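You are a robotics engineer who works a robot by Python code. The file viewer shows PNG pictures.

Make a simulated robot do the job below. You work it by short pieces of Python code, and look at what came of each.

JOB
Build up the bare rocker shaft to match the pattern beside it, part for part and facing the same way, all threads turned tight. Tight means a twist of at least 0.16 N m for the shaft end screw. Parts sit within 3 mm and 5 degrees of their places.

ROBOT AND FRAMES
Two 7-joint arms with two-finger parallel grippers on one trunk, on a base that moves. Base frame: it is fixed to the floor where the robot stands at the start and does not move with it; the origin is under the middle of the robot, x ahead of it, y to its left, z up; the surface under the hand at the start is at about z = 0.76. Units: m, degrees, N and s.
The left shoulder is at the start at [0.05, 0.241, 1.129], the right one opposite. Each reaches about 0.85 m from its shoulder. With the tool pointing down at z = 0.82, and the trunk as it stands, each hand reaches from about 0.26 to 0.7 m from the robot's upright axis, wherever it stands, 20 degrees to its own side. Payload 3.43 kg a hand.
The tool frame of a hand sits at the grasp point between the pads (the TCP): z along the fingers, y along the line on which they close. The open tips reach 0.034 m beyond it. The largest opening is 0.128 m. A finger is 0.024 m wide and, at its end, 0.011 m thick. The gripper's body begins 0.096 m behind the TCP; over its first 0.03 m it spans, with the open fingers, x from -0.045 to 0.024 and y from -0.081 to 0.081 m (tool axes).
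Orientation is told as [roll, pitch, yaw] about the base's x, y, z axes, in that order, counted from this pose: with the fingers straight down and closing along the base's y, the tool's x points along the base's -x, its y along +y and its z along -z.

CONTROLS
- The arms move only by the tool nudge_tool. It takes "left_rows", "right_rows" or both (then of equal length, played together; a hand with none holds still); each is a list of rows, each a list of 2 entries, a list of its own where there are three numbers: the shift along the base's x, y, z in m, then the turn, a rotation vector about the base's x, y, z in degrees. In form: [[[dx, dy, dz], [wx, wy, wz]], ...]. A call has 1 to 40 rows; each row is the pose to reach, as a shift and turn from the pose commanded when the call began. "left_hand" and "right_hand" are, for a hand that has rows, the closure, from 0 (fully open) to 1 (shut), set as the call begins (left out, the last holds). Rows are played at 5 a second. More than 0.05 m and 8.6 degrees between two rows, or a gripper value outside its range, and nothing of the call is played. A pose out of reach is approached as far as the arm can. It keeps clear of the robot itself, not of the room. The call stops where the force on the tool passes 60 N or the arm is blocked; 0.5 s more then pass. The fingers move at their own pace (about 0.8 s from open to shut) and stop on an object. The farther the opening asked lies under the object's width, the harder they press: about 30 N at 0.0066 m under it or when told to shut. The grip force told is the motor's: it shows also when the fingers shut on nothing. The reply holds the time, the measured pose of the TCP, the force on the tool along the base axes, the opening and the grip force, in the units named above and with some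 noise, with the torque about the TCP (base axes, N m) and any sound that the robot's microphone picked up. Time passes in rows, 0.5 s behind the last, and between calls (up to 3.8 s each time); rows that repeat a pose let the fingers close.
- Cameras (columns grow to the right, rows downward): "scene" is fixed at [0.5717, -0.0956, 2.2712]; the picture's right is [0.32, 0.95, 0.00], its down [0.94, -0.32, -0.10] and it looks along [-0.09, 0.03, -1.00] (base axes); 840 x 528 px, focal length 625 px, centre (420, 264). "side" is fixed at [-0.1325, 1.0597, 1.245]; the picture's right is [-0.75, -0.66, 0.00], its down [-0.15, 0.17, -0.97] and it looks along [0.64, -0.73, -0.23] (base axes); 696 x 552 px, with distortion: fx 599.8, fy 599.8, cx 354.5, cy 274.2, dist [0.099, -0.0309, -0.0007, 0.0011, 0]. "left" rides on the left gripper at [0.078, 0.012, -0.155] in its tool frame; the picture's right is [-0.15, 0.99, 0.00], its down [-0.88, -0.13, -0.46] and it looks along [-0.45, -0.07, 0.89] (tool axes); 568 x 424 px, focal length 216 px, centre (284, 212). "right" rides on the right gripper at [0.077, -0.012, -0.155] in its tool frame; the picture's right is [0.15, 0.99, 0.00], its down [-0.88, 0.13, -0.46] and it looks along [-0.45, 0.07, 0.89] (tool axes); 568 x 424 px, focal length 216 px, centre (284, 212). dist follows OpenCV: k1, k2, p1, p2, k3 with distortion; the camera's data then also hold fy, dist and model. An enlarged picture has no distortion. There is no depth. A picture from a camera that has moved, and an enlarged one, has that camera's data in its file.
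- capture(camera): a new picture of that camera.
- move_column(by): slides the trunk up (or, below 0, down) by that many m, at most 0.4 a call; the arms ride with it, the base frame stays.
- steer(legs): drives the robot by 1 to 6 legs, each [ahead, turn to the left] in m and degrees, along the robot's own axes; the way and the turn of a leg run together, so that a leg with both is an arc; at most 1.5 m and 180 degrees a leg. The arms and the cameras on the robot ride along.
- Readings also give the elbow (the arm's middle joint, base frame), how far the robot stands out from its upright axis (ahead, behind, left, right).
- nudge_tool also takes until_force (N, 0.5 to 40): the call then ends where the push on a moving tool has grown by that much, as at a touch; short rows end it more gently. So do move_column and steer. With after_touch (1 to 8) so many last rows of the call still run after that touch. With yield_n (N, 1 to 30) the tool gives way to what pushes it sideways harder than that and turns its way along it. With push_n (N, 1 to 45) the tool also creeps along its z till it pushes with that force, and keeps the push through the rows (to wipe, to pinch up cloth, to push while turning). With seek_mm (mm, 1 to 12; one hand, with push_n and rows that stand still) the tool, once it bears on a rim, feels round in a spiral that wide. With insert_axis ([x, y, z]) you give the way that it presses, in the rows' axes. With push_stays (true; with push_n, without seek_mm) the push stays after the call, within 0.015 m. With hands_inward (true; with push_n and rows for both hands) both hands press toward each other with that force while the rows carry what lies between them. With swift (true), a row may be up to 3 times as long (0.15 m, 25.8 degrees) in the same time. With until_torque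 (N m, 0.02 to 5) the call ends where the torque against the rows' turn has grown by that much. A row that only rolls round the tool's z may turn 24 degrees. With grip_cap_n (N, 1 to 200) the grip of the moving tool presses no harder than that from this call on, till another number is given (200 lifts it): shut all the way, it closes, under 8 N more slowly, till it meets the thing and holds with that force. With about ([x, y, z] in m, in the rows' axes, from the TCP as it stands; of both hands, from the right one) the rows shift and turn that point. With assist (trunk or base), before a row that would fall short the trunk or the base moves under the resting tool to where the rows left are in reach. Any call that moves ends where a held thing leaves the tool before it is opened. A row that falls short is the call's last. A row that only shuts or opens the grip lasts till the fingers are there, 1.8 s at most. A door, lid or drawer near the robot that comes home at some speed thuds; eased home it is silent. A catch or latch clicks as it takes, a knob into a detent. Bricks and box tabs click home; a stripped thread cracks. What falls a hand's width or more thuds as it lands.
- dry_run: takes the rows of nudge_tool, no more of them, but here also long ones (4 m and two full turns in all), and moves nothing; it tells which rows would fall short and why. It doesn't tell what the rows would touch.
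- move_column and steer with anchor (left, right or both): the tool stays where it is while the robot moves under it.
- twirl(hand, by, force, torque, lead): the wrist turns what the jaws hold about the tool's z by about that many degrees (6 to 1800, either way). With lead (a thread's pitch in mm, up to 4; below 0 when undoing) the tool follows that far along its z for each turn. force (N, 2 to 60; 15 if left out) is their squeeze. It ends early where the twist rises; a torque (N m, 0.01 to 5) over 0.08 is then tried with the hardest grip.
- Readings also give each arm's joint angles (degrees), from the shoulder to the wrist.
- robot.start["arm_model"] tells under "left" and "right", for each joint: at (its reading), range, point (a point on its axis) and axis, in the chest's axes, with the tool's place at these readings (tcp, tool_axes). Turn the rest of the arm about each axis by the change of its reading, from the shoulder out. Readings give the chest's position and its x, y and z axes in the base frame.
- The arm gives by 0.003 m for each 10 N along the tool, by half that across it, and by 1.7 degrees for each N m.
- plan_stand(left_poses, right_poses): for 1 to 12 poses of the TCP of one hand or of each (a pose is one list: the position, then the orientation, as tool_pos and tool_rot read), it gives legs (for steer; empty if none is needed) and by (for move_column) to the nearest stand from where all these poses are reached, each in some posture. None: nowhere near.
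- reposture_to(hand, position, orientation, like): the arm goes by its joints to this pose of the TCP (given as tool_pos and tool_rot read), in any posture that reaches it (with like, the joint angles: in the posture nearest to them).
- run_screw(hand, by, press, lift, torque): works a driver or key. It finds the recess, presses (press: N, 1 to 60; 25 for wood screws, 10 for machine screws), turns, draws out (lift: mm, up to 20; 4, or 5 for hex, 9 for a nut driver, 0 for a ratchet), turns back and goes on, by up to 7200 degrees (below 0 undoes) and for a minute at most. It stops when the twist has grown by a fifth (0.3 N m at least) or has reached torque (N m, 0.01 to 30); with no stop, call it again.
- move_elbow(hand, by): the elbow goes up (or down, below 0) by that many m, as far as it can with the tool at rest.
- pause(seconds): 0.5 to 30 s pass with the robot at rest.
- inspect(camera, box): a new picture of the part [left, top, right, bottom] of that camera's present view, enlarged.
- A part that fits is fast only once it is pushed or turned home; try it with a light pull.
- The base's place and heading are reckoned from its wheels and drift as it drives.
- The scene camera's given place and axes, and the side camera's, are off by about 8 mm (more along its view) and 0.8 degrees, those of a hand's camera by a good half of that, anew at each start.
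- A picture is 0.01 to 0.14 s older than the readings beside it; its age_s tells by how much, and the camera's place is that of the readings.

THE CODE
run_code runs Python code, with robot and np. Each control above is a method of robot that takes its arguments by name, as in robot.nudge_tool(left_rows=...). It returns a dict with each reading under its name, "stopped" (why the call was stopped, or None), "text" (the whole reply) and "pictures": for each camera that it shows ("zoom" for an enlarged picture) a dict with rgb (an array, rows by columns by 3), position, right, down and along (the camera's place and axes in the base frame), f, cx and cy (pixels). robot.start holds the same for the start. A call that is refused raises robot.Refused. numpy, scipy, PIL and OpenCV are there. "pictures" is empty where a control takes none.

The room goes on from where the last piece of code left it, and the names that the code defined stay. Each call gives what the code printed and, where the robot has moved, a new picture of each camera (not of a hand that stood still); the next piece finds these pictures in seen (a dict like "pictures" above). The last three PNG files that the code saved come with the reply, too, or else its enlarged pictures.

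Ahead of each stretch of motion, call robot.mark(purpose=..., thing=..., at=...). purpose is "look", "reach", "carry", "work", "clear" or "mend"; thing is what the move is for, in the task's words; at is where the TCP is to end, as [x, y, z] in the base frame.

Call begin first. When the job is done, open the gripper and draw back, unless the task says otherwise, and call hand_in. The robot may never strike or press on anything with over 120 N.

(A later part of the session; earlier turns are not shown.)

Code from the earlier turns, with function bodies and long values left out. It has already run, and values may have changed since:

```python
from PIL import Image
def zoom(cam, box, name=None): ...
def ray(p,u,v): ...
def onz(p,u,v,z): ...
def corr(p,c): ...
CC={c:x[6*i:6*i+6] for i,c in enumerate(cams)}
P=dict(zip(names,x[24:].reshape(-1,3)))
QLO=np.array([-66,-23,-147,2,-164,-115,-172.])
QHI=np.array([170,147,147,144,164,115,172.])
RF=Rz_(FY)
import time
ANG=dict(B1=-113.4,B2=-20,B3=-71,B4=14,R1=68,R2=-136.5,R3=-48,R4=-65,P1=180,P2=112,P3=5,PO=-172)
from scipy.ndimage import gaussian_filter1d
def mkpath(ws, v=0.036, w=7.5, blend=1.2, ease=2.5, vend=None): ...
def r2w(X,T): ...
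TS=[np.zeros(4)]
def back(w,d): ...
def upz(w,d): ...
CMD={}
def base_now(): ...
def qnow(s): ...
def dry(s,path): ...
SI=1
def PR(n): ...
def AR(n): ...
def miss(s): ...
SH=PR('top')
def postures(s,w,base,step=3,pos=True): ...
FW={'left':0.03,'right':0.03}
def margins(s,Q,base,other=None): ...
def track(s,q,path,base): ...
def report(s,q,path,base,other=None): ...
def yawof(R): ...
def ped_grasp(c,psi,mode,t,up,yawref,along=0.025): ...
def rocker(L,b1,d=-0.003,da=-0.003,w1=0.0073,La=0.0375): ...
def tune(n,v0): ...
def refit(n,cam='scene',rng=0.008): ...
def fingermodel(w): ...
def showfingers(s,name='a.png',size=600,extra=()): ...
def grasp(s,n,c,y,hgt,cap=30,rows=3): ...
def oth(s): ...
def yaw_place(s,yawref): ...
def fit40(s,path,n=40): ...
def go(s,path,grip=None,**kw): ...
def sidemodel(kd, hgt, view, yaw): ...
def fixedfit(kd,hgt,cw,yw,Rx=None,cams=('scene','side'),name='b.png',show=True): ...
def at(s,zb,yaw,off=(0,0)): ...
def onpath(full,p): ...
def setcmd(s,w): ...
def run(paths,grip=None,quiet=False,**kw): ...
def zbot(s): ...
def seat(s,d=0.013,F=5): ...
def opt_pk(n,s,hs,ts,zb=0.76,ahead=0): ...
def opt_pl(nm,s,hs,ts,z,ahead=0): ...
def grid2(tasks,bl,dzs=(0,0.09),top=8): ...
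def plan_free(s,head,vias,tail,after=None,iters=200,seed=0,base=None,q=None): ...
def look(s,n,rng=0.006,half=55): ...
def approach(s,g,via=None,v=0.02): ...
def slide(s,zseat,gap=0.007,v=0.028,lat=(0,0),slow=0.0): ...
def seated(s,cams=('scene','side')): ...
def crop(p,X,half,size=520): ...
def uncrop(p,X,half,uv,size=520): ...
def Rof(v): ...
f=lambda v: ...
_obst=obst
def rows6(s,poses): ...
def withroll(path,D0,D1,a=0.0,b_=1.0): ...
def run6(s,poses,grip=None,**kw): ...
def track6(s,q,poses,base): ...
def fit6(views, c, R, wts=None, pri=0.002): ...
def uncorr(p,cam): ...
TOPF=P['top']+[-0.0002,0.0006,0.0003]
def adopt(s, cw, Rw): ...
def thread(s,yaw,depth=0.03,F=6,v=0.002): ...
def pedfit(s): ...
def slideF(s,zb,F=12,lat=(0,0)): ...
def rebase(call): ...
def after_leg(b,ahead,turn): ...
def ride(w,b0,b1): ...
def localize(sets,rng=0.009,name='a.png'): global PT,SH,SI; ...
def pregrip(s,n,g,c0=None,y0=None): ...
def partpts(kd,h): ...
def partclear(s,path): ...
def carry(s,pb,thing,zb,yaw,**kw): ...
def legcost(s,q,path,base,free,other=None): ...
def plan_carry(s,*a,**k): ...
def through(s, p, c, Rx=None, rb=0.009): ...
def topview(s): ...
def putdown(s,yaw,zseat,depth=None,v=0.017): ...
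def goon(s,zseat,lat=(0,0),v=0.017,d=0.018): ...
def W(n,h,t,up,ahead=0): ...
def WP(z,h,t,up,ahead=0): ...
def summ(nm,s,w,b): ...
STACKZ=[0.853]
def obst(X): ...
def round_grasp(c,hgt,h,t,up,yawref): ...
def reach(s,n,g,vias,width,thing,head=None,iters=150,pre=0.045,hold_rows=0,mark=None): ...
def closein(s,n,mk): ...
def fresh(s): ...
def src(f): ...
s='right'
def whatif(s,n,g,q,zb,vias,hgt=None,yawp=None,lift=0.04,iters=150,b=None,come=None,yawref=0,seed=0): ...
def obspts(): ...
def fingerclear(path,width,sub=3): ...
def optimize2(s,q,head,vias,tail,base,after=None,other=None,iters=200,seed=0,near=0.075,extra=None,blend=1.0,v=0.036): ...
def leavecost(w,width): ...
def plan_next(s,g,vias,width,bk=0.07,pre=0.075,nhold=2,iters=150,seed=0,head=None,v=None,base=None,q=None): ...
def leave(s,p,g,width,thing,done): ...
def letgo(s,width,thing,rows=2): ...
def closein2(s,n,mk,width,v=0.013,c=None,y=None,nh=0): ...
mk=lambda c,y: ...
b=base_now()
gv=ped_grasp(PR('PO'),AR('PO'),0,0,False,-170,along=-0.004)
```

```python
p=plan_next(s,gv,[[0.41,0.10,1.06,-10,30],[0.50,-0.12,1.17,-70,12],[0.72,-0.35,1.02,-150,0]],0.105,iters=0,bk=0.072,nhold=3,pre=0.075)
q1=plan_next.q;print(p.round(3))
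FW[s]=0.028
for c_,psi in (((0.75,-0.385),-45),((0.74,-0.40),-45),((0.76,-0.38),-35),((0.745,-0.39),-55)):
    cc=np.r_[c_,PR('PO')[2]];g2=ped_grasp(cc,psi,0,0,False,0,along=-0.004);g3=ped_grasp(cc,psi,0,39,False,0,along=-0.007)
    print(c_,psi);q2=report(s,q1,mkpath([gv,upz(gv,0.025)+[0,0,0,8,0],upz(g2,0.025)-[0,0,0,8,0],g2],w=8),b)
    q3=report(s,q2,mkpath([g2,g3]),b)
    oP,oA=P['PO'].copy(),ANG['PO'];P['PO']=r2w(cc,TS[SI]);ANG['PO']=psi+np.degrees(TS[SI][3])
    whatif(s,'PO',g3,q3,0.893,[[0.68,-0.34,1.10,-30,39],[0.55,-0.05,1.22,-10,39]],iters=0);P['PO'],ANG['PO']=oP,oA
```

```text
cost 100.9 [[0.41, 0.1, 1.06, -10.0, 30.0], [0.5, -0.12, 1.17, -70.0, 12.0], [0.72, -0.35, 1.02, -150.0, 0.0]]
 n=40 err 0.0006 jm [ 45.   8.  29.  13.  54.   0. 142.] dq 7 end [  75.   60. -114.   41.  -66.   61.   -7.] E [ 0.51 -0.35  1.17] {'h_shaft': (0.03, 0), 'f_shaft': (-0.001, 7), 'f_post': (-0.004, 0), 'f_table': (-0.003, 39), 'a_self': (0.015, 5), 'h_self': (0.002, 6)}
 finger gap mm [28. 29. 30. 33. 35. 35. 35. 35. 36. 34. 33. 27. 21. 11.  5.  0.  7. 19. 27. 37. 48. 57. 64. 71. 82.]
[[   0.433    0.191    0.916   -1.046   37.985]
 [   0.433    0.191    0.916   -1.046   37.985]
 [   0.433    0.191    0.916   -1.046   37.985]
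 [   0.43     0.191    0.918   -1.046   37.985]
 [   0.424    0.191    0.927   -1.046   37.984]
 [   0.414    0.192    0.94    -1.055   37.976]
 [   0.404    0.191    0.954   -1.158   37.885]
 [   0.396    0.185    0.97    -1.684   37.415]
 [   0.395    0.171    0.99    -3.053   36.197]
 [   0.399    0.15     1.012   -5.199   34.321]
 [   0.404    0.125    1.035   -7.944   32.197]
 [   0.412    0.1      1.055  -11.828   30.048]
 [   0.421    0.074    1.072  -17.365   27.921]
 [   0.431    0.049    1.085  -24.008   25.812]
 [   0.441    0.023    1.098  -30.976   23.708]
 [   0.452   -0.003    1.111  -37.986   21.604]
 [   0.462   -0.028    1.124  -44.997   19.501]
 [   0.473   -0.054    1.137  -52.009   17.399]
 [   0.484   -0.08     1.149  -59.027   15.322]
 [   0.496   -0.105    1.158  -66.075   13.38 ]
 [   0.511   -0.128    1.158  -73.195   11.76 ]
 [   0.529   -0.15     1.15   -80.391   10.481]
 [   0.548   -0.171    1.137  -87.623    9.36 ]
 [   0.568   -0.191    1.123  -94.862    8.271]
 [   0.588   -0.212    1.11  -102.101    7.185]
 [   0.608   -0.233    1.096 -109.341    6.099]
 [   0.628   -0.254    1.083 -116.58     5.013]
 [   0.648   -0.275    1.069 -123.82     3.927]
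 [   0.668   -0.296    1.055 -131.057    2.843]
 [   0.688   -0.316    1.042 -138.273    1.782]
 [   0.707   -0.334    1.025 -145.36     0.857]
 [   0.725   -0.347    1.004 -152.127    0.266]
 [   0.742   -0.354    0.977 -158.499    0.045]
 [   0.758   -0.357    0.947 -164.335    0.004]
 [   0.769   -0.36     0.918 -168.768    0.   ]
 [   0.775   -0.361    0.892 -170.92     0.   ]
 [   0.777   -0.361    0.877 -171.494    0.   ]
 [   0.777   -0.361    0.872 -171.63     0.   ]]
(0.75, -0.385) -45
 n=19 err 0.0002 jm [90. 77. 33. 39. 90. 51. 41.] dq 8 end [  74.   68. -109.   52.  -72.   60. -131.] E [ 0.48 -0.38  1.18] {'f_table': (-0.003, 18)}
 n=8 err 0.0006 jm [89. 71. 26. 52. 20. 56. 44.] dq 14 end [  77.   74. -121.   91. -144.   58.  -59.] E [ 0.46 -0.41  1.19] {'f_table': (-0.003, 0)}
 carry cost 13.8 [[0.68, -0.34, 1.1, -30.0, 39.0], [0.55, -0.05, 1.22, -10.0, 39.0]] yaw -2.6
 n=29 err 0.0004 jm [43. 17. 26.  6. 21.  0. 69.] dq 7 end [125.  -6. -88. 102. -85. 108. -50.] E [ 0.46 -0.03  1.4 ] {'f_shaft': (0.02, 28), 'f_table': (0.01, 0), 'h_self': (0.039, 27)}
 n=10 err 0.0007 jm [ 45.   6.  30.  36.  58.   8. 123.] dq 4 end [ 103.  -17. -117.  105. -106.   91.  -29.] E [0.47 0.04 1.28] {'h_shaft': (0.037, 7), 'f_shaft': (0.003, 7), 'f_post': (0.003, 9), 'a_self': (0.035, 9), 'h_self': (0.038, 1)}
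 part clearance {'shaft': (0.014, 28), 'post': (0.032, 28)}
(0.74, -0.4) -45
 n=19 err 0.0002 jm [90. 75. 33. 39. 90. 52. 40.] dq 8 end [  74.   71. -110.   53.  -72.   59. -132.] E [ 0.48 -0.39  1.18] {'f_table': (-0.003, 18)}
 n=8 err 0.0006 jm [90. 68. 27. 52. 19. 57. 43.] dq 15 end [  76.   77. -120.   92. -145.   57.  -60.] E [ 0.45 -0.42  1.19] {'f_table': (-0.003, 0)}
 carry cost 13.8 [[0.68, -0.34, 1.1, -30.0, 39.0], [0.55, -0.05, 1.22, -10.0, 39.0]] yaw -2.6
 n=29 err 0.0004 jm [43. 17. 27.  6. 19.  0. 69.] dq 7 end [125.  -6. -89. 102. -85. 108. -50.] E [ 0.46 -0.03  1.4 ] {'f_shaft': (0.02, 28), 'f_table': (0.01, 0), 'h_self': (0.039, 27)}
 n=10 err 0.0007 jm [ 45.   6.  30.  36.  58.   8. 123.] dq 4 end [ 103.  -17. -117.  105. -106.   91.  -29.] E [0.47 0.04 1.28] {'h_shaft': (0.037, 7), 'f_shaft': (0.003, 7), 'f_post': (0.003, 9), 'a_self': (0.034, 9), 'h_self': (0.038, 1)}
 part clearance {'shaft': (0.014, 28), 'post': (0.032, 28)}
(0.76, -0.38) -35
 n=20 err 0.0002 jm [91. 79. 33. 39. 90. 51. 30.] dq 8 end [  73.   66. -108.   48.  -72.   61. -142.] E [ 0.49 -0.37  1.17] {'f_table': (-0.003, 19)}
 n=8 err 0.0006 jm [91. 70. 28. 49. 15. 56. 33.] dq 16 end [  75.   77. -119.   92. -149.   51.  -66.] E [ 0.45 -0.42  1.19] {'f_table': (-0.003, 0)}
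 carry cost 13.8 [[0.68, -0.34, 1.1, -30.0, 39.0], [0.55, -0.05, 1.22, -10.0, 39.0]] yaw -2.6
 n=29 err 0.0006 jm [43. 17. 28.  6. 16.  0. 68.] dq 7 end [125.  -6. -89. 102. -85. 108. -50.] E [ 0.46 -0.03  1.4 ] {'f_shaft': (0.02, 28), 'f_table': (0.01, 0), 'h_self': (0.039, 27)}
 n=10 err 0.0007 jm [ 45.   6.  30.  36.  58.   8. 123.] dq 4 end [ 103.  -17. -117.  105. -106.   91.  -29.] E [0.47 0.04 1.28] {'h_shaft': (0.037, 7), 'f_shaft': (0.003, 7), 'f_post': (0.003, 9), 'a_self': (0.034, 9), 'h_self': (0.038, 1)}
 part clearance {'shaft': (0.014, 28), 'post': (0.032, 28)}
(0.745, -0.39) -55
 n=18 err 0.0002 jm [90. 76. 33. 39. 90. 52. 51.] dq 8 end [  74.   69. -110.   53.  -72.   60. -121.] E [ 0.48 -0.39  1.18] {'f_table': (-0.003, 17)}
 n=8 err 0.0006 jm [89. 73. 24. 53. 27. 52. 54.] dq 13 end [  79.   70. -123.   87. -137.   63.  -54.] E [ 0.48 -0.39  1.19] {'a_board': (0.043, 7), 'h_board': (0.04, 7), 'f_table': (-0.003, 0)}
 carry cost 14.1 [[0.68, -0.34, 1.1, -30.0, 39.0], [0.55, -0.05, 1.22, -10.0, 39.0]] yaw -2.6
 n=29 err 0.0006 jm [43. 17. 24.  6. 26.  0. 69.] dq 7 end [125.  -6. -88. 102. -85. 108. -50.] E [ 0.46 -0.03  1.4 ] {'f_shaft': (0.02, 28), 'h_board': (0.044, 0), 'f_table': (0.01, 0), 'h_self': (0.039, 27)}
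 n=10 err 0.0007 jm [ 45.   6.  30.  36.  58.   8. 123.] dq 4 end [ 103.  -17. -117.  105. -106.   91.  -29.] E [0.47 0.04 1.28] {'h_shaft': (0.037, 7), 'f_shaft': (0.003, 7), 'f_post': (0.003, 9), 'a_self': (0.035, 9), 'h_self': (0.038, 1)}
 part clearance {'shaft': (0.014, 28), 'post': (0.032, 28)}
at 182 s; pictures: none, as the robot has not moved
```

```python
w=CMD[s]['w'].copy()
for V in ([[0.405,0.185,1.14,-1,38],[0.47,0.05,1.23,-20,32],[0.60,-0.20,1.15,-80,15],[0.74,-0.35,1.0,-150,0]],
          [[0.40,0.18,1.15,-1,40],[0.50,0.02,1.21,-20,32],[0.64,-0.22,1.13,-80,15],[0.75,-0.35,0.99,-150,0]],):
    p=plan_next(s,gv,V,0.105,iters=0,bk=0.035,nhold=3,pre=0.075)
    print((fingerclear(p[:24],0.105,1).min(1)*1000).round(0))
Q,E=track(s,qnow(s),p,b);print(np.c_[p.round(3),Q.round(0)])
```

```text
cost 137.3 [[0.405, 0.185, 1.14, -1.0, 38.0], [0.47, 0.05, 1.23, -20.0, 32.0], [0.6, -0.2, 1.15, -80.0, 15.0], [0.74, -0.35, 1.0, -150.0, 0.0]]
 n=43 err 0.0007 jm [ 36.   9.  22.  24.  54.   0. 131.] dq 6 end [  79.   59. -123.   41.  -59.   59.   -9.] E [ 0.51 -0.34  1.18] {'h_shaft': (0.03, 0), 'f_shaft': (-0.006, 9), 'f_post': (-0.003, 0), 'f_table': (-0.003, 42), 'a_self': (0.025, 6), 'h_self': (0.015, 7)}
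 finger gap mm [28. 29. 30. 33. 35. 35. 35. 35. 34. 34. 34. 33. 33. 32. 31. 29. 27. 21. 15.  4. -4. -2. 12. 30. 48.]
[ 28.  28.  28.  30.  35.  35.  34.  34.  33.  31.  27.  15.  -4.  12.  48.  84. 111. 139. 170. 199. 232. 261. 296. 330.]
 cost 159.0 [[0.4, 0.18, 1.15, -1.0, 40.0], [0.5, 0.02, 1.21, -20.0, 32.0], [0.64, -0.22, 1.13, -80.0, 15.0], [0.75, -0.35, 0.99, -150.0, 0.0]]
 n=44 err 0.0007 jm [ 43.   9.  29.  22.  54.   0. 127.] dq 6 end [  76.   60. -116.   41.  -64.   61.   -8.] E [ 0.51 -0.35  1.17] {'h_shaft': (0.03, 0), 'f_shaft': (-0.008, 9), 'f_post': (-0.003, 0), 'f_table': (-0.003, 43), 'a_self': (0.015, 7), 'h_self': (0.007, 7)}
 finger gap mm [28. 29. 30. 33. 35. 35. 35. 34. 34. 33. 32. 32. 31. 30. 29. 27. 26. 21. 15.  5. -3. -7.  5. 23. 41.]
[ 28.  28.  28.  30.  35.  35.  34.  32.  31.  29.  26.  15.  -3.   5.  41.  69. 100. 133. 164. 194. 221. 250. 285. 321.]
[[   0.433    0.191    0.916   -1.046   37.985   99.     -14.    -118.     107.    -111.      91.     -30.   ]
 [   0.433    0.191    0.916   -1.046   37.985   99.     -14.    -118.     107.    -111.      91.     -30.   ]
 [   0.433    0.191    0.916   -1.046   37.985   99.     -14.    -118.     107.    -111.      91.     -30.   ]
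 [   0.431    0.191    0.919   -1.046   37.988  100.     -14.    -118.     107.    -110.      91.     -30.   ]
 [   0.424    0.191    0.928   -1.045   38.006  100.     -14.    -116.     108.    -109.      92.     -29.   ]
 [   0.416    0.191    0.946   -1.044   38.088  102.     -14.    -114.     109.    -107.      94.     -29.   ]
 [   0.411    0.19     0.973   -1.039   38.291  105.     -14.    -110.     111.    -104.      96.     -30.   ]
 [   0.408    0.188    1.005   -1.032   38.591  108.     -12.    -105.     112.    -101.      99.     -31.   ]
 [   0.406    0.186    1.04    -1.025   38.926  111.     -11.    -101.     113.     -97.     102.     -33.   ]
 [   0.404    0.184    1.075   -1.039   39.255  114.      -9.     -96.     113.     -93.     104.     -35.   ]
 [   0.403    0.18     1.108   -1.236   39.489  117.      -8.     -92.     113.     -90.     107.     -37.   ]
 [   0.407    0.171    1.136   -2.14    39.355  120.      -5.     -88.     113.     -87.     109.     -39.   ]
 [   0.417    0.153    1.156   -4.248   38.593  121.      -1.     -86.     114.     -84.     111.     -40.   ]
 [   0.433    0.127    1.169   -7.264   37.358  121.       5.     -85.     116.     -82.     112.     -40.   ]
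 [   0.45     0.099    1.18   -10.586   35.964  122.      11.     -84.     118.     -80.     114.     -41.   ]
 [   0.468    0.071    1.191  -14.005   34.54   122.      17.     -83.     120.     -78.     115.     -42.   ]
 [   0.486    0.043    1.199  -17.779   33.059  124.      24.     -85.     121.     -76.     115.     -44.   ]
 [   0.503    0.014    1.202  -22.57    31.419  126.      30.     -87.     121.     -74.     115.     -45.   ]
 [   0.52    -0.014    1.198  -28.662   29.574  126.      36.     -89.     122.     -74.     115.     -45.   ]
 [   0.536   -0.042    1.189  -35.487   27.615  126.      41.     -93.     121.     -74.     115.     -44.   ]
 [   0.552   -0.07     1.18   -42.495   25.627  127.      47.     -96.     121.     -75.     115.     -43.   ]
 [   0.569   -0.098    1.171  -49.522   23.635  127.      52.     -99.     119.     -77.     115.     -43.   ]
 [   0.585   -0.126    1.161  -56.551   21.644  127.      57.    -102.     117.     -78.     115.     -43.   ]
 [   0.602   -0.154    1.152  -63.58    19.654  127.      62.    -104.     115.     -80.     115.     -43.   ]
 [   0.618   -0.182    1.142  -70.613   17.683  126.      66.    -105.     111.     -83.     115.     -44.   ]
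 [   0.633   -0.207    1.132  -77.666   15.791  125.      69.    -106.     107.     -85.     114.     -43.   ]
 [   0.647   -0.226    1.12   -84.759   14.058  124.      72.    -107.     103.     -86.     113.     -42.   ]
 [   0.659   -0.242    1.106  -91.886   12.464  123.      73.    -108.     100.     -87.     111.     -40.   ]
 [   0.67    -0.255    1.092  -99.026   10.924  121.      74.    -109.      96.     -87.     109.     -37.   ]
 [   0.681   -0.269    1.078 -106.169    9.392  120.      75.    -110.      92.     -88.     106.     -34.   ]
 [   0.692   -0.282    1.063 -113.312    7.862  118.      76.    -111.      88.     -88.     104.     -31.   ]
 [   0.704   -0.295    1.049 -120.455    6.331  117.      76.    -111.      85.     -87.     101.     -28.   ]
 [   0.715   -0.308    1.035 -127.598    4.801  115.      77.    -112.      81.     -87.      98.     -25.   ]
 [   0.726   -0.322    1.02  -134.742    3.281  113.      77.    -113.      77.     -86.      94.     -21.   ]
 [   0.737   -0.334    1.005 -141.895    1.846  111.      77.    -113.      73.     -85.      91.     -18.   ]
 [   0.748   -0.345    0.988 -149.08     0.737  109.      76.    -114.      69.     -84.      87.     -14.   ]
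 [   0.758   -0.352    0.966 -156.272    0.176  105.      75.    -115.      65.     -82.      83.      -9.   ]
 [   0.766   -0.357    0.941 -163.07     0.022  101.      72.    -116.      61.     -79.      78.      -5.   ]
 [   0.773   -0.359    0.915 -168.271    0.001   97.      70.    -117.      57.     -77.      75.      -2.   ]
 [   0.776   -0.361    0.892 -170.795    0.      93.      68.    -117.      54.     -74.      71.      -1.   ]
 [   0.777   -0.361    0.877 -171.47     0.      91.      67.    -117.      52.     -73.      69.      -2.   ]
 [   0.777   -0.361    0.872 -171.63     0.      90.      67.    -117.      52.     -72.      69.      -2.   ]]
at 182 s; pictures: none, as the robot has not moved
```

```python
t0=time.time()
def leavecost(w,width):
    def ex(p,Q):
        k=np.where(np.hypot(p[:,0]-SH[0],p[:,1]-SH[1])<0.17)[0]
        c=0
        if len(k):
            pp=p[:k.max()+1];d=fingerclear(pp,width,2).min(1);u=np.linspace(0,len(pp)-1,len(d));tr=np.interp(u,np.arange(len(pp)),np.linalg.norm(pp[:,:3]-w[:3],axis=1))
            want=np.interp(tr,[0,0.04,0.08,0.12],[0.003,0.005,0.018,0.03]);c=((np.maximum(want-d,0)/0.005)**2).sum()*0.7
        return c+(max(12-abs(Q[-1][5]),0)/6)**2
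    return ex
p=plan_next(s,gv,[[0.385,0.12,1.04,3,32],[0.50,-0.10,1.15,-50,22],[0.72,-0.35,1.02,-150,0]],0.105,iters=300,bk=0.075,nhold=3,pre=0.075)
Q,E=track(s,qnow(s),p,b);np.set_printoptions(linewidth=200,suppress=True);print(np.c_[p.round(3),Q.round(0)]);print(time.time()-t0)
```

```text
cost 30.4 [[0.388, 0.074, 0.968, -3.069, 3.102], [0.514, -0.058, 1.18, -77.437, -3.186], [0.692, -0.286, 1.047, -125.067, 1.424]]
 n=43 err 0.0005 jm [ 49.   8.  29.  11.  54.   9. 132.] dq 9 end [  74.   60. -109.   41.  -69.   62.   -7.] E [ 0.51 -0.35  1.17] {'h_shaft': (0.03, 0), 'f_shaft': (0.022, 6), 'f_post': (-0.003, 0), 'f_table': (-0.003, 42), 'a_self': (0.017, 4), 'h_self': (0.001, 5)}
 finger gap mm [28. 29. 30. 34. 35. 35. 35. 36. 36. 36. 36. 32. 29. 24. 23. 24. 27. 28. 25. 27. 34. 43. 52. 59. 64.]
[[   0.433    0.191    0.916   -1.046   37.985   99.     -14.    -118.     107.    -111.      91.     -30.   ]
 [   0.433    0.191    0.916   -1.046   37.985   99.     -14.    -118.     107.    -111.      91.     -30.   ]
 [   0.433    0.191    0.916   -1.046   37.985   99.     -14.    -118.     107.    -111.      91.     -30.   ]
 [   0.43     0.191    0.918   -1.046   37.985  100.     -14.    -118.     107.    -110.      91.     -30.   ]
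 [   0.424    0.191    0.927   -1.046   37.984  100.     -14.    -116.     108.    -109.      92.     -29.   ]
 [   0.413    0.192    0.94    -1.047   37.965  101.     -15.    -114.     109.    -107.      94.     -29.   ]
 [   0.403    0.191    0.954   -1.061   37.718  103.     -15.    -112.     110.    -105.      96.     -28.   ]
 [   0.394    0.186    0.965   -1.144   36.295  103.     -15.    -109.     112.    -103.      96.     -28.   ]
 [   0.389    0.173    0.971   -1.375   32.314  104.     -11.    -107.     115.    -101.      95.     -28.   ]
 [   0.387    0.151    0.972   -1.746   25.957  103.      -4.    -105.     120.    -100.      93.     -30.   ]
 [   0.387    0.127    0.971   -2.215   18.698  102.       5.    -103.     125.     -98.      89.     -33.   ]
 [   0.388    0.102    0.971   -3.102   11.678  100.      13.    -102.     129.     -95.      86.     -37.   ]
 [   0.392    0.08     0.976   -5.563    6.179  100.      21.    -100.     131.     -92.      84.     -40.   ]
 [   0.401    0.063    0.989  -10.602    3.191  100.      28.     -98.     133.     -88.      84.     -40.   ]
 [   0.412    0.049    1.009  -17.45     1.965  102.      33.     -96.     133.     -83.      85.     -38.   ]
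 [   0.425    0.035    1.03   -24.838    1.265  105.      37.     -94.     133.     -79.      86.     -35.   ]
 [   0.437    0.022    1.051  -32.293    0.631  107.      42.     -93.     132.     -75.      88.     -33.   ]
 [   0.45     0.009    1.073  -39.753   -0.     110.      46.     -91.     131.     -71.      91.     -30.   ]
 [   0.463   -0.004    1.094  -47.212   -0.631  113.      49.     -90.     130.     -68.      93.     -27.   ]
 [   0.476   -0.018    1.115  -54.671   -1.261  115.      53.     -89.     127.     -65.      96.     -24.   ]
 [   0.488   -0.031    1.136  -62.115   -1.884  118.      56.     -89.     125.     -63.      99.     -21.   ]
 [   0.502   -0.045    1.155  -69.432   -2.436  120.      58.     -89.     122.     -61.     101.     -18.   ]
 [   0.516   -0.062    1.166  -76.269   -2.723  121.      61.     -89.     120.     -61.     104.     -15.   ]
 [   0.534   -0.084    1.163  -82.34    -2.587  121.      65.     -90.     119.     -63.     105.     -14.   ]
 [   0.553   -0.108    1.151  -87.886   -2.162  120.      69.     -92.     118.     -67.     106.     -15.   ]
 [   0.573   -0.134    1.136  -93.281   -1.652  119.      73.     -93.     116.     -70.     106.     -16.   ]
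 [   0.594   -0.16     1.121  -98.656   -1.132  118.      76.     -95.     114.     -74.     106.     -17.   ]
 [   0.614   -0.185    1.106 -104.031   -0.612  116.      78.     -96.     110.     -78.     106.     -18.   ]
 [   0.634   -0.211    1.091 -109.407   -0.092  115.      80.     -98.     106.     -81.     104.     -19.   ]
 [   0.654   -0.237    1.076 -114.803    0.42   113.      81.     -99.     102.     -84.     103.     -20.   ]
 [   0.673   -0.261    1.06  -120.362    0.875  112.      82.    -101.      96.     -86.     101.     -20.   ]
 [   0.691   -0.282    1.043 -126.466    1.136  110.      81.    -102.      91.     -87.      98.     -19.   ]
 [   0.706   -0.298    1.023 -133.343    1.123  108.      81.    -104.      86.     -88.      95.     -17.   ]
 [   0.72    -0.311    1.002 -140.69     0.942  105.      80.    -105.      81.     -88.      91.     -13.   ]
 [   0.734   -0.323    0.98  -148.157    0.718  102.      78.    -106.      76.     -87.      87.      -9.   ]
 [   0.748   -0.335    0.959 -155.597    0.49    99.      76.    -108.      70.     -85.      83.      -6.   ]
 [   0.761   -0.347    0.937 -162.643    0.275   96.      73.    -109.      64.     -83.      80.      -3.   ]
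 [   0.771   -0.356    0.914 -168.1      0.108   93.      71.    -109.      58.     -80.      76.      -1.   ]
 [   0.775   -0.36     0.892 -170.765    0.026   89.      69.    -110.      54.     -78.      73.      -1.   ]
 [   0.777   -0.361    0.877 -171.466    0.005   87.      68.    -110.      52.     -77.      71.      -1.   ]
 [   0.777   -0.361    0.872 -171.63     0.      86.      67.    -110.      52.     -76.      70.      -1.   ]]
23.268036603927612
at 182 s; pictures: none, as the robot has not moved
```

```python
hd=[w,back(w,0.03),np.array([0.394,0.185,0.975,-1,29])]
p=plan_next(s,gv,[[0.392,0.075,1.02,-4,10],[0.51,-0.06,1.16,-65,0],[0.70,-0.29,1.05,-128,0]],0.105,iters=0,head=hd,nhold=3,pre=0.075,v=[0.018,0.024,0.036,0.036,0.036,0.036,0.025])
print(len(p),dry(s,np.r_[p,gv[None]]))
Q,E=track(s,qnow(s),p,b);D=margins(s,Q,b,oth(s));print({k:round(float(v.min()),3) for k,v in D.items()})
```

```text
cost 27.0 [[0.392, 0.075, 1.02, -4.0, 10.0], [0.51, -0.06, 1.16, -65.0, 0.0], [0.7, -0.29, 1.05, -128.0, 0.0]]
 n=39 err 0.0005 jm [ 52.   9.  29.  11.  54.   9. 135.] dq 8 end [  73.   60. -108.   41.  -70.   63.   -7.] E [ 0.51 -0.35  1.16] {'h_shaft': (0.03, 0), 'f_shaft': (0.016, 5), 'f_post': (-0.003, 0), 'f_table': (-0.003, 38), 'a_self': (0.038, 3), 'h_self': (0.011, 6)}
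 finger gap mm [ 28.  29.  30.  33.  35.  34.  33.  31.  29.  24.  20.  16.  17.  20.  23.  24.  33.  43.  54.  62.  69.  74.  83.  95. 108.]
37 every row is in reach
{'a_shaft': 0.047, 'h_shaft': 0.028, 'f_shaft': 0.016, 'a_post': 0.086, 'h_post': 0.071, 'f_post': -0.005, 'a_pattern': 0.233, 'h_pattern': 0.176, 'f_pattern': 0.125, 'a_board': 0.166, 'h_board': 0.121, 'f_board': 0.048, 'a_table': 0.289, 'h_table': 0.208, 'f_table': 0.072, 'a_wall': 0.123, 'h_wall': 0.065, 'f_wall': 0.151, 'a_self': 0.038, 'h_self': 0.011, 'other': 0.279}
at 182 s; pictures: scene, side
```

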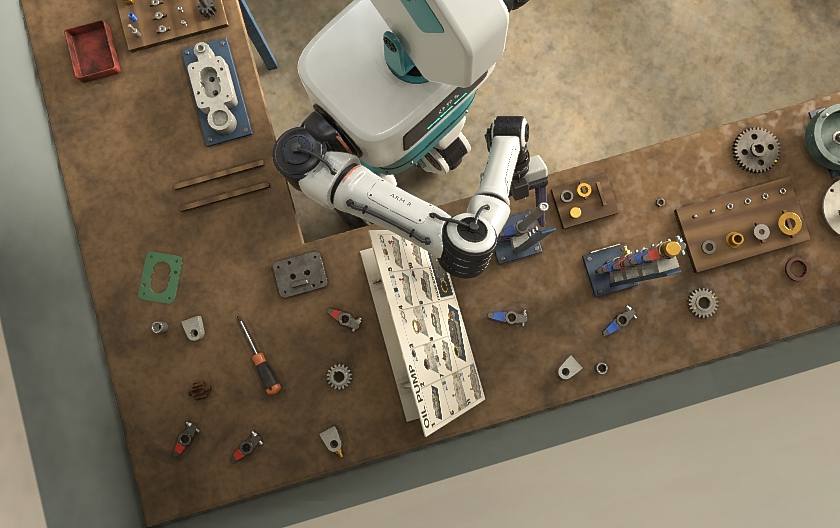

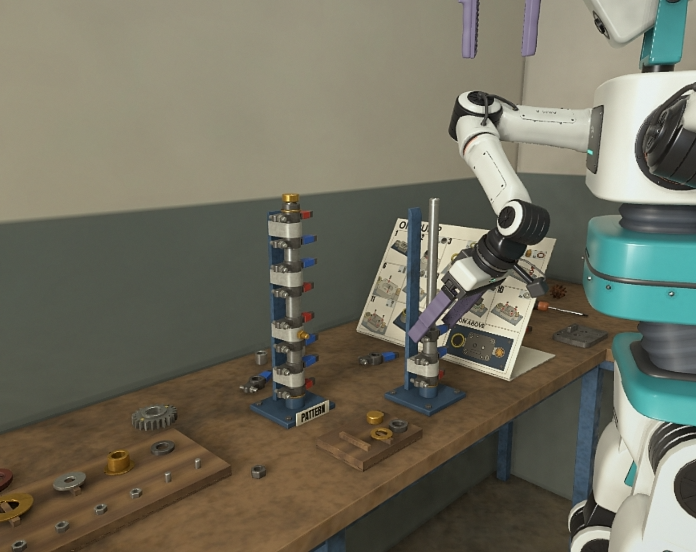

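```python
ps=corr(seen['scene'],CC['t']);pd=corr(seen['side'],CC['s'])
g_=seen['scene']['rgb'].astype(float).mean(2);pts=[]
for u in(400,500,600,700,800):
    v0=int(528-(u-290)*153/550);col=gaussian_filter1d(g_[:,u-2:u+3].mean(1),1);lo,hi=v0-14,min(v0+14,527);v=lo+np.argmax(np.diff(col[lo:hi]))+0.5;pts.append((u,v))
print(pts)
g2=seen['side']['rgb'].astype(float).mean(2);pts2=[]
for u in(60,120,180,240,350):
    v0=int(222-u*48/520);col=gaussian_filter1d(g2[:,u-2:u+3].mean(1),1);lo,hi=v0-12,v0+12;v=lo+np.argmin(np.diff(col[lo:hi]))+0.5;pts2.append((u,v))
print(pts2)
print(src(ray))
def plane(p,pts):
    Rr=np.array([ray(p,u,v) for u,v in pts]);Rr=Rr[:,1] if Rr.ndim==3 else Rr;n=np.linalg.svd(Rr)[2][-1];return n,n@p['position']
(n1,d1),(n2,d2)=plane(ps,pts),plane(pd,pts2)
for y_ in(-0.4,0.5): print(np.linalg.solve([n1,n2,[0,1,0]],[d1,d2,y_]))
```

```text
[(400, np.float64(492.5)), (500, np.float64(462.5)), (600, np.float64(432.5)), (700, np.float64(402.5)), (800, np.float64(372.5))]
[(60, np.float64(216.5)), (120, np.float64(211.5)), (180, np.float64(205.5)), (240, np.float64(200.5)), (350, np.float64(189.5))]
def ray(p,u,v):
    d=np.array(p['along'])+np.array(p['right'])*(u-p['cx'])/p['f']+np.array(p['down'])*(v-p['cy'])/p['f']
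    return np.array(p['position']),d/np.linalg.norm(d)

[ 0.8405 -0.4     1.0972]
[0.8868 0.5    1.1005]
at 182 s; pictures: none, as the robot has not moved
```

```python
def edgepts(p,us,vfun,sign,half=25,axis=0):
    g_=p['rgb'].astype(float).mean(2);out=[]
    for u in us:
        v0=int(vfun(u));col=gaussian_filter1d((g_[:,u-3:u+4].mean(1) if axis==0 else g_[u-3:u+4].mean(0)),1.5);lo,hi=max(v0-half,0),min(v0+half,len(col)-1)
        v=lo+np.argmax(sign*np.diff(col[lo:hi]))+1.0;out.append((u+0.5,v) if axis==0 else (v,u+0.5))
    return out
sc_=corr(robot.capture(camera='scene')['pictures']['scene'],CC['t'])
sd_=corr(zoom('side',[0,0,696,552]),CC['s']);print(sd_['rgb'].shape,sd_['f'],sd_['cx'],sd_['cy'])
Image.fromarray(sd_['rgb']).save('a.png')
k=sd_['rgb'].shape[1]/696
A1=edgepts(sc_,(400,500,600,700,800),lambda u:492.5-(u-400)*0.3,1,10)
A2=edgepts(sd_,[int(u*k) for u in(60,120,180,240,350)],lambda u:(222-u/k*48/520)*k,-1,int(12*k))
(n1,d1),(n2,d2)=plane(sc_,A1),plane(sd_,A2)
for y_ in(-0.4,0.5): X=np.linalg.solve([n1,n2,[0,1,0]],[d1,d2,y_]);print('paint',X,X@RF)
# table's far edge seen from above, on z=0.7586
for u in(300,450,600,750):
    gcol=sc_['rgb'].astype(float);col=gaussian_filter1d((gcol[:,u-2:u+3,0]-gcol[:,u-2:u+3,2]).mean(1),1);v0=int(481-(u-300)*0.31);v=v0-15+np.argmin(np.diff(col[v0-15:v0+15]))+1
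    X=onz(sc_,u+0.5,v,0.7586);print('table edge',u,v,(X@RF).round(4))
# left wall's paint line
B1_=edgepts(sc_,(420,460,500,520),lambda v:(v-385)*0.28,-1,12,axis=1);print(B1_)
for u,v in B1_: print((onz(sc_,u,v,1.099)@RF).round(3))
for v in(100,300,480):
    gcol=sc_['rgb'].astype(float);col=gaussian_filter1d((gcol[v-2:v+3,:,0]-gcol[v-2:v+3,:,2]).mean(0),1);u0=int(20+v*0.237);u=max(u0-15,0)+np.argmax(np.diff(col[max(u0-15,0):u0+15]))+1
    print('left table edge',(onz(sc_,u,v+0.5,0.7586)@RF).round(3))
Image.fromarray(zoom('scene',[230,380,440,512])['rgb']).save('b.png')
```

```text
(549, 696, 3) 608.0 353.2 272.5
paint [ 0.8414 -0.4     1.0979] [ 0.858  -0.3629  1.0979]
paint [0.8888 0.5    1.0972] [0.8661 0.5383 1.0972]
table edge 300 482 [ 0.8511 -0.4361  0.7586]
table edge 450 438 [ 0.8558 -0.071   0.7586]
table edge 600 393 [0.8583 0.3009 0.7586]
table edge 750 348 [0.8608 0.6792 0.7586]
[(np.float64(20.0), 420.5), (np.float64(32.0), 460.5), (np.float64(41.0), 500.5), (np.float64(45.0), 520.5)]
[ 0.537 -0.813  1.099]
[ 0.613 -0.808  1.099]
[ 0.686 -0.809  1.099]
[ 0.721 -0.81   1.099]
left table edge [-0.212 -0.793  0.759]
left table edge [ 0.301 -0.798  0.759]
left table edge [ 0.737 -0.802  0.759]
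at 182 s; pictures: a.png, b.png
```

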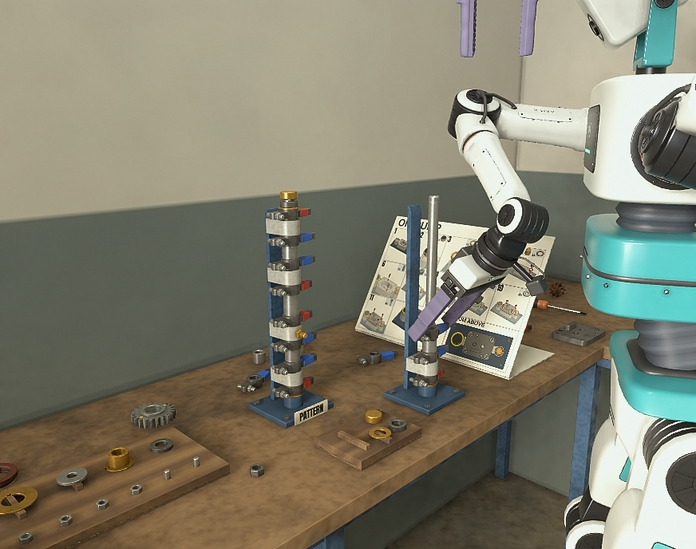

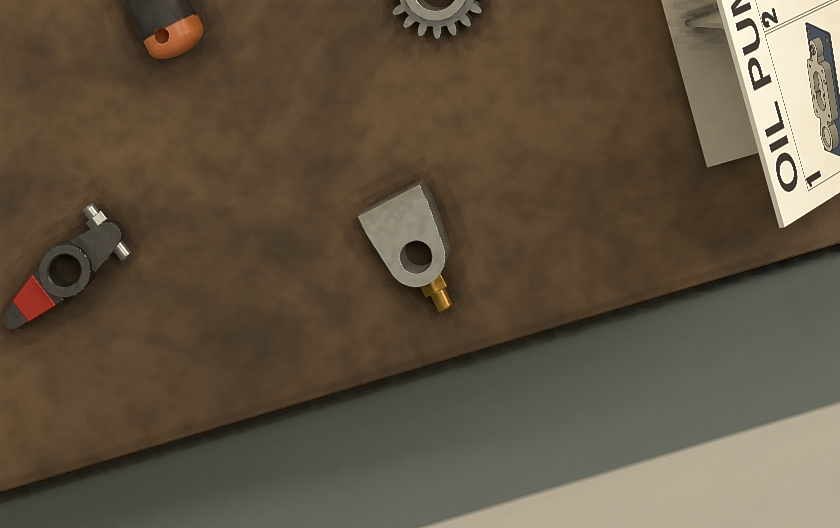

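```python
_obst_old=_obst
def _obst(X):
    D=_obst_old(X);L=X@RF
    D['wall']=np.minimum(0.860+0.009*L[...,1]-L[...,0],L[...,1]+0.802);return D
print(obst(np.array([[0.8,-0.36,0.9]]))['wall'])
FW[s]=0.03
for t in(18,22,26,30):
    gv=ped_grasp(PR('PO'),AR('PO'),180,t,True,-170,along=0.008);print(gv.round(3));postures(s,gv,b,step=6)
for t in(10,15,20):
    gv=ped_grasp(PR('PO'),AR('PO'),180,t,False,0,along=0.008);print(gv.round(3));postures(s,gv,b,step=6)
```

```text
[0.0421]
[   0.762   -0.364    0.799 -171.63   -18.   ]
{'wall': 0.022}
   [ 98.  29. 143.  72.  83.  36. -86.] [ 0.56 -0.21  1.24] jm 4 da 0.097 ds 0.155
   [ 85.  17. 124.  72. 106.  54. -84.] [ 0.56 -0.15  1.18] jm 23 da 0.084 ds 0.134
   [ 69.  10. 103.  72. 126.  70. -75.] [ 0.54 -0.13  1.11] jm 33 da 0.021 ds 0.114
   [  10.   41.   22.   72. -144.   81.  -12.] [ 0.39 -0.35  1.  ] jm 20 da 0.097 ds 0.161
   [   5.   58.    1.   72. -123.   68.    1.] [ 0.39 -0.41  1.06] jm 41 da 0.097 ds 0.193
   [  17.   74.  -35.   72. -103.   51.    9.] [ 0.42 -0.43  1.13] jm 61 da 0.097 ds 0.213
   [  90.   77. -131.   72.  -79.   33.    9.] [ 0.45 -0.42  1.21] jm 16 da 0.097 ds 0.215
[   0.761   -0.364    0.799 -171.63   -22.   ]
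{'wall': 0.036}
   [ 99.  29. 143.  76.  94.  36. -97.] [ 0.56 -0.21  1.24] jm 4 da 0.113 ds 0.156
   [ 85.  16. 125.  76. 113.  54. -91.] [ 0.56 -0.15  1.18] jm 22 da 0.082 ds 0.133
   [ 68.   9. 104.  76. 132.  70. -80.] [ 0.53 -0.12  1.1 ] jm 32 da 0.016 ds 0.111
   [   6.   39.   24.   76. -143.   77.  -12.] [ 0.38 -0.35  0.99] jm 21 da 0.113 ds 0.158
   [  -1.   57.    6.   76. -124.   64.    2.] [ 0.38 -0.41  1.05] jm 40 da 0.113 ds 0.192
   [   6.   74.  -25.   76. -106.   47.   11.] [ 0.4  -0.44  1.13] jm 58 da 0.113 ds 0.214
   [  90.   79. -132.   76.  -84.   28.   13.] [ 0.44 -0.42  1.21] jm 15 da 0.113 ds 0.217
[   0.76    -0.364    0.799 -171.63   -26.   ]
{'wall': 0.05}
   [  99.   29.  144.   79.  104.   37. -108.] [ 0.56 -0.22  1.24] jm 3 da 0.129 ds 0.156
   [ 84.  16. 126.  79. 121.  55. -98.] [ 0.56 -0.15  1.18] jm 21 da 0.080 ds 0.133
   [ 67.   8. 106.  79. 137.  70. -84.] [ 0.53 -0.12  1.1 ] jm 27 da 0.011 ds 0.109
   [   2.   38.   27.   79. -142.   73.  -13.] [ 0.36 -0.35  0.98] jm 22 da 0.116 ds 0.154
   [  -6.   55.   10.   79. -125.   59.    2.] [ 0.36 -0.41  1.05] jm 39 da 0.129 ds 0.190
   [  -4.   74.  -16.   79. -109.   42.   13.] [ 0.39 -0.44  1.13] jm 55 da 0.129 ds 0.214
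   [  89.   81. -132.   79.  -91.   23.   19.] [ 0.44 -0.43  1.21] jm 15 da 0.129 ds 0.219
[   0.759   -0.364    0.799 -171.63   -30.   ]
{}
   [  96.   27.  142.   81.  116.   42. -116.] [ 0.56 -0.21  1.23] jm 5 da 0.125 ds 0.153
   [  81.   14.  124.   81.  130.   59. -102.] [ 0.55 -0.14  1.16] jm 23 da 0.064 ds 0.128
   [  10.   23.   43.   81. -156.   78.  -28.] [ 0.37 -0.28  0.95] jm 8 da 0.071 ds 0.117
   [  -3.   39.   27.   81. -139.   67.  -11.] [ 0.34 -0.36  0.98] jm 25 da 0.127 ds 0.157
   [ -12.   57.   10.   81. -124.   52.    4.] [ 0.35 -0.42  1.05] jm 40 da 0.144 ds 0.193
   [ -10.   76.  -15.   81. -111.   35.   17.] [ 0.38 -0.45  1.14] jm 53 da 0.144 ds 0.216
[ 0.763 -0.363  0.799  8.37  10.   ]
{'wall': 0.026}
   [ 94.  27. 141.  63.  68.  43. 113.] [ 0.56 -0.21  1.23] jm 6 da 0.064 ds 0.153
   [ 82.  17. 119.  63.  95.  58. 110.] [ 0.56 -0.16  1.17] jm 28 da 0.064 ds 0.135
   [ 67.  12.  97.  63. 119.  74. 115.] [ 0.54 -0.14  1.1 ] jm 35 da 0.019 ds 0.119
[ 0.762 -0.363  0.799  8.37  15.   ]
{'wall': 0.041}
   [ 98.  29. 143.  69.  75.  37. 102.] [ 0.56 -0.21  1.24] jm 4 da 0.085 ds 0.156
   [ 85.  17. 124.  69. 100.  54. 101.] [ 0.56 -0.16  1.18] jm 23 da 0.085 ds 0.135
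   [ 69.  11. 102.  69. 122.  70. 108.] [ 0.54 -0.13  1.11] jm 34 da 0.025 ds 0.117
   [  13.   42.   19.   69. -144.   83.  168.] [ 0.4  -0.34  1.  ] jm 4 da 0.085 ds 0.163
[ 0.761 -0.364  0.799  8.37  20.   ]
{'wall': 0.055}
   [ 98.  29. 143.  74.  88.  36.  88.] [ 0.56 -0.21  1.24] jm 4 da 0.105 ds 0.155
   [ 85.  16. 124.  74. 110.  54.  92.] [ 0.56 -0.15  1.18] jm 23 da 0.083 ds 0.134
   [ 68.   9. 104.  74. 129.  70. 102.] [ 0.53 -0.13  1.1 ] jm 32 da 0.019 ds 0.113
   [  29.   79.  -55.   74.  -97.   43. -169.] [ 0.42 -0.43  1.16] jm 3 da 0.105 ds 0.217
at 182 s; pictures: none, as the robot has not moved
```

```python
gv=ped_grasp(PR('PO'),AR('PO'),180,22,True,-170,along=0.008)
p=plan_next(s,gv,[[0.392,0.075,1.02,-4,10],[0.50,-0.06,1.16,-65,-5],[0.66,-0.29,1.05,-128,-17]],0.105,iters=0,head=hd,nhold=3,pre=0.075,v=[0.018,0.024,0.036,0.036,0.036,0.036,0.025])
q1=plan_next.q;FW[s]=0.03
def quick(s,q,path,b):
    Q,E=track(s,q,path,b);D=margins(s,Q,b,None);jm=np.minimum(Q-QLO,QHI-Q);jm[:,3]=np.minimum(jm[:,3],Q[:,3]-10)
    Dm={k:float(v.min()) for k,v in D.items() if k!='f_table'};k=min(Dm,key=Dm.get)
    return Q[-1],E.max(),jm.min(),k,Dm[k],np.abs(np.diff(Q,axis=0)).max()
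res=[]
for c_ in ((0.70,-0.39),(0.68,-0.40),(0.64,-0.40),(0.60,-0.40),(0.56,-0.39),(0.52,-0.39)):
  for psi in(-75,-60,-45,-30):
    cc=np.r_[c_,PR('PO')[2]];g2=ped_grasp(cc,psi,180,22,True,0,along=0.008);g3=ped_grasp(cc,psi,0,39,False,0,along=-0.007)
    pa=np.r_[mkpath([gv,upz(gv,0.03)+[-0.01,0,0,4,0],upz(g2,0.03)-[0,0,0,4,0],g2],w=8)];a=quick(s,q1,pa,b);c2=quick(s,a[0],mkpath([g2,g3]),b)
    print(c_,psi,'| e%.3f jm%.0f %s %.3f dq%.0f'%a[1:],a[0].round(0),'| e%.3f jm%.0f %s %.3f dq%.0f'%c2[1:],c2[0].round(0))
```

```text
cost 26.8 [[0.392, 0.075, 1.02, -4.0, 10.0], [0.5, -0.06, 1.16, -65.0, -5.0], [0.66, -0.29, 1.05, -128.0, -17.0]]
 n=39 err 0.0006 jm [ 53.   9.  20.  11.  54.  13. 135.] dq 8 end [  86.   80. -127.   76.  -85.   29.   14.] E [ 0.44 -0.43  1.2 ] {'h_shaft': (0.03, 0), 'f_shaft': (0.016, 5), 'f_post': (-0.003, 0), 'f_table': (0.001, 38), 'h_wall': (0.036, 38), 'f_wall': (0.045, 38), 'a_self': (0.038, 3), 'h_self': (0.011, 6)}
 finger gap mm [ 28.  29.  30.  33.  35.  34.  33.  31.  29.  24.  20.  16.  17.  20.  23.  24.  33.  43.  54.  62.  69.  74.  83.  94. 107.]
(0.7, -0.39) -75 | e0.000 jm20 h_wall 0.035 dq14 [  68.   66. -118.   30.  -30.   74. -133.] | e0.000 jm3 h_board 0.014 dq14 [  93.   61. -144.   86. -119.   67.  -36.]
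(0.7, -0.39) -60 | e0.002 jm-3 h_wall 0.022 dq14 [  61.   54. -115.    7.  -31.   87. -151.] | e0.145 jm-8 h_wall -0.034 dq12 [  58.   27. -147.    2.  -64.   61.  -96.]
(0.7, -0.39) -45 | e0.012 jm-0 h_wall 0.015 dq14 [  64.   55. -118.   12.  -35.   86. -161.] | e0.006 jm2 h_wall 0.019 dq19 [  93.   77. -143.  101. -149.   59.  -49.]
(0.7, -0.39) -30 | e0.020 jm0 h_wall 0.008 dq15 [  66.   52. -121.   12.  -38.   87. -170.] | e0.013 jm1 h_wall 0.009 dq22 [  94.   86. -143.  104. -160.   50.  -60.]
(0.68, -0.4) -75 | e0.000 jm21 h_wall 0.038 dq14 [  71.   72. -122.   38.  -31.   70. -133.] | e0.001 jm7 h_board 0.025 dq15 [  91.   66. -140.   91. -124.   69.  -35.]
(0.68, -0.4) -60 | e0.000 jm16 h_wall 0.038 dq14 [  67.   64. -119.   26.  -33.   79. -147.] | e0.000 jm10 h_wall 0.043 dq15 [  89.   74. -137.   99. -139.   67.  -42.]
(0.68, -0.4) -45 | e0.001 jm-1 h_wall 0.028 dq14 [  62.   55. -117.    9.  -35.   88. -163.] | e0.000 jm11 h_wall 0.031 dq17 [  87.   82. -136.  105. -152.   60.  -51.]
(0.68, -0.4) -30 | e0.004 jm0 h_wall 0.015 dq15 [  61.   55.  -96.   13.  -61.   89. -172.] | e0.001 jm1 h_wall 0.017 dq23 [  60.   90. -110.  107. -163.   50.  -61.]
(0.64, -0.4) -75 | e0.000 jm19 h_wall 0.038 dq14 [  80.   81. -128.   55.  -37.   63. -129.] | e0.001 jm13 h_board 0.027 dq15 [  86.   72. -134.  100. -131.   75.  -32.]
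(0.64, -0.4) -60 | e0.000 jm21 h_wall 0.038 dq14 [  76.   76. -125.   49.  -39.   70. -141.] | e0.001 jm14 h_board 0.046 dq15 [  84.   79. -133.  107. -145.   71.  -39.]
(0.64, -0.4) -45 | e0.000 jm19 h_wall 0.038 dq14 [  75.   72. -123.   44.  -43.   74. -153.] | e0.001 jm6 h_wall 0.072 dq15 [  83.   87. -134.  112. -158.   64.  -48.]
(0.64, -0.4) -30 | e0.001 jm9 h_wall 0.038 dq14 [  75.   69. -122.   43.  -48.   77. -163.] | e0.011 jm0 h_wall 0.058 dq17 [  98.   97. -147.  113. -164.   53.  -66.]
(0.6, -0.4) -75 | e0.001 jm14 h_wall 0.039 dq13 [  89.   90. -133.   67.  -45.   60. -124.] | e0.001 jm14 h_board 0.028 dq14 [  82.   77. -130.  108. -136.   78.  -28.]
(0.6, -0.4) -60 | e0.000 jm17 h_wall 0.039 dq13 [  84.   85. -130.   63.  -46.   65. -137.] | e0.001 jm14 h_board 0.048 dq14 [  81.   83. -132.  114. -150.   74.  -35.]
(0.6, -0.4) -45 | e0.001 jm20 h_wall 0.038 dq13 [  82.   81. -127.   60.  -49.   69. -148.] | e0.001 jm1 h_board 0.074 dq15 [  82.   91. -137.  118. -163.   67.  -44.]
(0.6, -0.4) -30 | e0.001 jm14 h_wall 0.038 dq14 [  81.   78. -126.   59.  -54.   72. -158.] | e0.024 jm0 h_wall 0.097 dq17 [ 101.  108. -147.  119. -164.   55.  -75.]
(0.56, -0.39) -75 | e0.001 jm13 h_wall 0.039 dq13 [  94.   99. -134.   79.  -57.   59. -118.] | e0.001 jm15 h_board 0.020 dq13 [  78.   79. -129.  115. -139.   82.  -22.]
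(0.56, -0.39) -60 | e0.001 jm15 h_wall 0.039 dq13 [  91.   94. -132.   75.  -56.   63. -130.] | e0.001 jm10 h_board 0.040 dq14 [  79.   85. -134.  121. -154.   78.  -30.]
(0.56, -0.39) -45 | e0.001 jm17 h_wall 0.039 dq13 [  88.   90. -130.   73.  -58.   66. -141.] | e0.012 jm0 h_board 0.065 dq17 [  53.   91. -110.  124. -164.   71.  -41.]
(0.56, -0.39) -30 | e0.001 jm19 h_wall 0.039 dq14 [  86.   86. -128.   73.  -62.   69. -151.] | e0.034 jm0 h_table 0.109 dq19 [ 115.  137. -147.  126. -164.   57. -106.]
(0.52, -0.39) -75 | e0.001 jm15 h_wall 0.039 dq12 [  95.  108. -132.   87.  -64.   59. -115.] | e0.001 jm15 h_board 0.022 dq14 [  76.   82. -132.  122. -144.   84.  -17.]
(0.52, -0.39) -60 | e0.001 jm15 h_wall 0.039 dq13 [  93.  102. -132.   84.  -64.   63. -127.] | e0.001 jm5 h_board 0.042 dq14 [  79.   86. -140.  127. -159.   81.  -24.]
(0.52, -0.39) -45 | e0.001 jm16 h_wall 0.039 dq13 [  91.   98. -131.   83.  -65.   66. -138.] | e0.025 jm0 h_board 0.065 dq56 [ -30.   95.  -33.  129. -164.   72.  -33.]
(0.52, -0.39) -30 | e0.001 jm18 h_wall 0.039 dq13 [  89.   94. -129.   83.  -68.   68. -147.] | e0.037 jm0 h_table 0.107 dq26 [ 117.  147. -147.  128. -164.   56. -115.]
at 182 s; pictures: none, as the robot has not moved
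```

```python
print(onz(sc_,275,392,0.775),onz(sc_,262,362,0.775),onz(sc_,339,376,0.775))
r=leave(s,p,gv,0.105,'oil pedestal','blue rocker')
c,y=look(s,'PO')
cw,yw,ims=fixedfit('B',0.018,np.r_[TOPF[:2],0.8923],-93,name='a.png');print(cw)
```

```text
[ 0.614  -0.4613  0.775 ] [ 0.5378 -0.4688  0.775 ] [ 0.6281 -0.3082  0.775 ]
37 every row is in reach
t 189.8 stopped: None base [0.1063, 0.0166, 24.8] chest [0.1064, 0.0159, 1.2187]
  right [0.7344, -0.3667, 0.8702] [0.0, 22.3, -171.3] F [0.0, 0.0, -0.4] M [0.0, 0.02, -0.03] w 0.105 0.1 q [90.6, 93.0, -114.7, 90.2, -97.5, 44.5, 17.6] E [0.3821, -0.4635, 1.2108]
  extra {"right joints allow a turn about the tool's z of": [150.0, -190.0], 'stops so far': '1, the hardest at 95 N'}
   right miss mm [1.2 1.8 0.9] deg [-0.05 -0.22  0.15]
  PO seen vs map mm [2.  1.6 0. ] yaw -0.2 score 0.84
 fixed cams: shift mm [ 0.  -0.3 -0.5] yaw -92.7 score 0.37  part - shaft top mm [  -0.2    0.3 -236.5]
[0.4465 0.1955 0.8918]
at 190 s; pictures: scene, right, side, b.png, a.png
```

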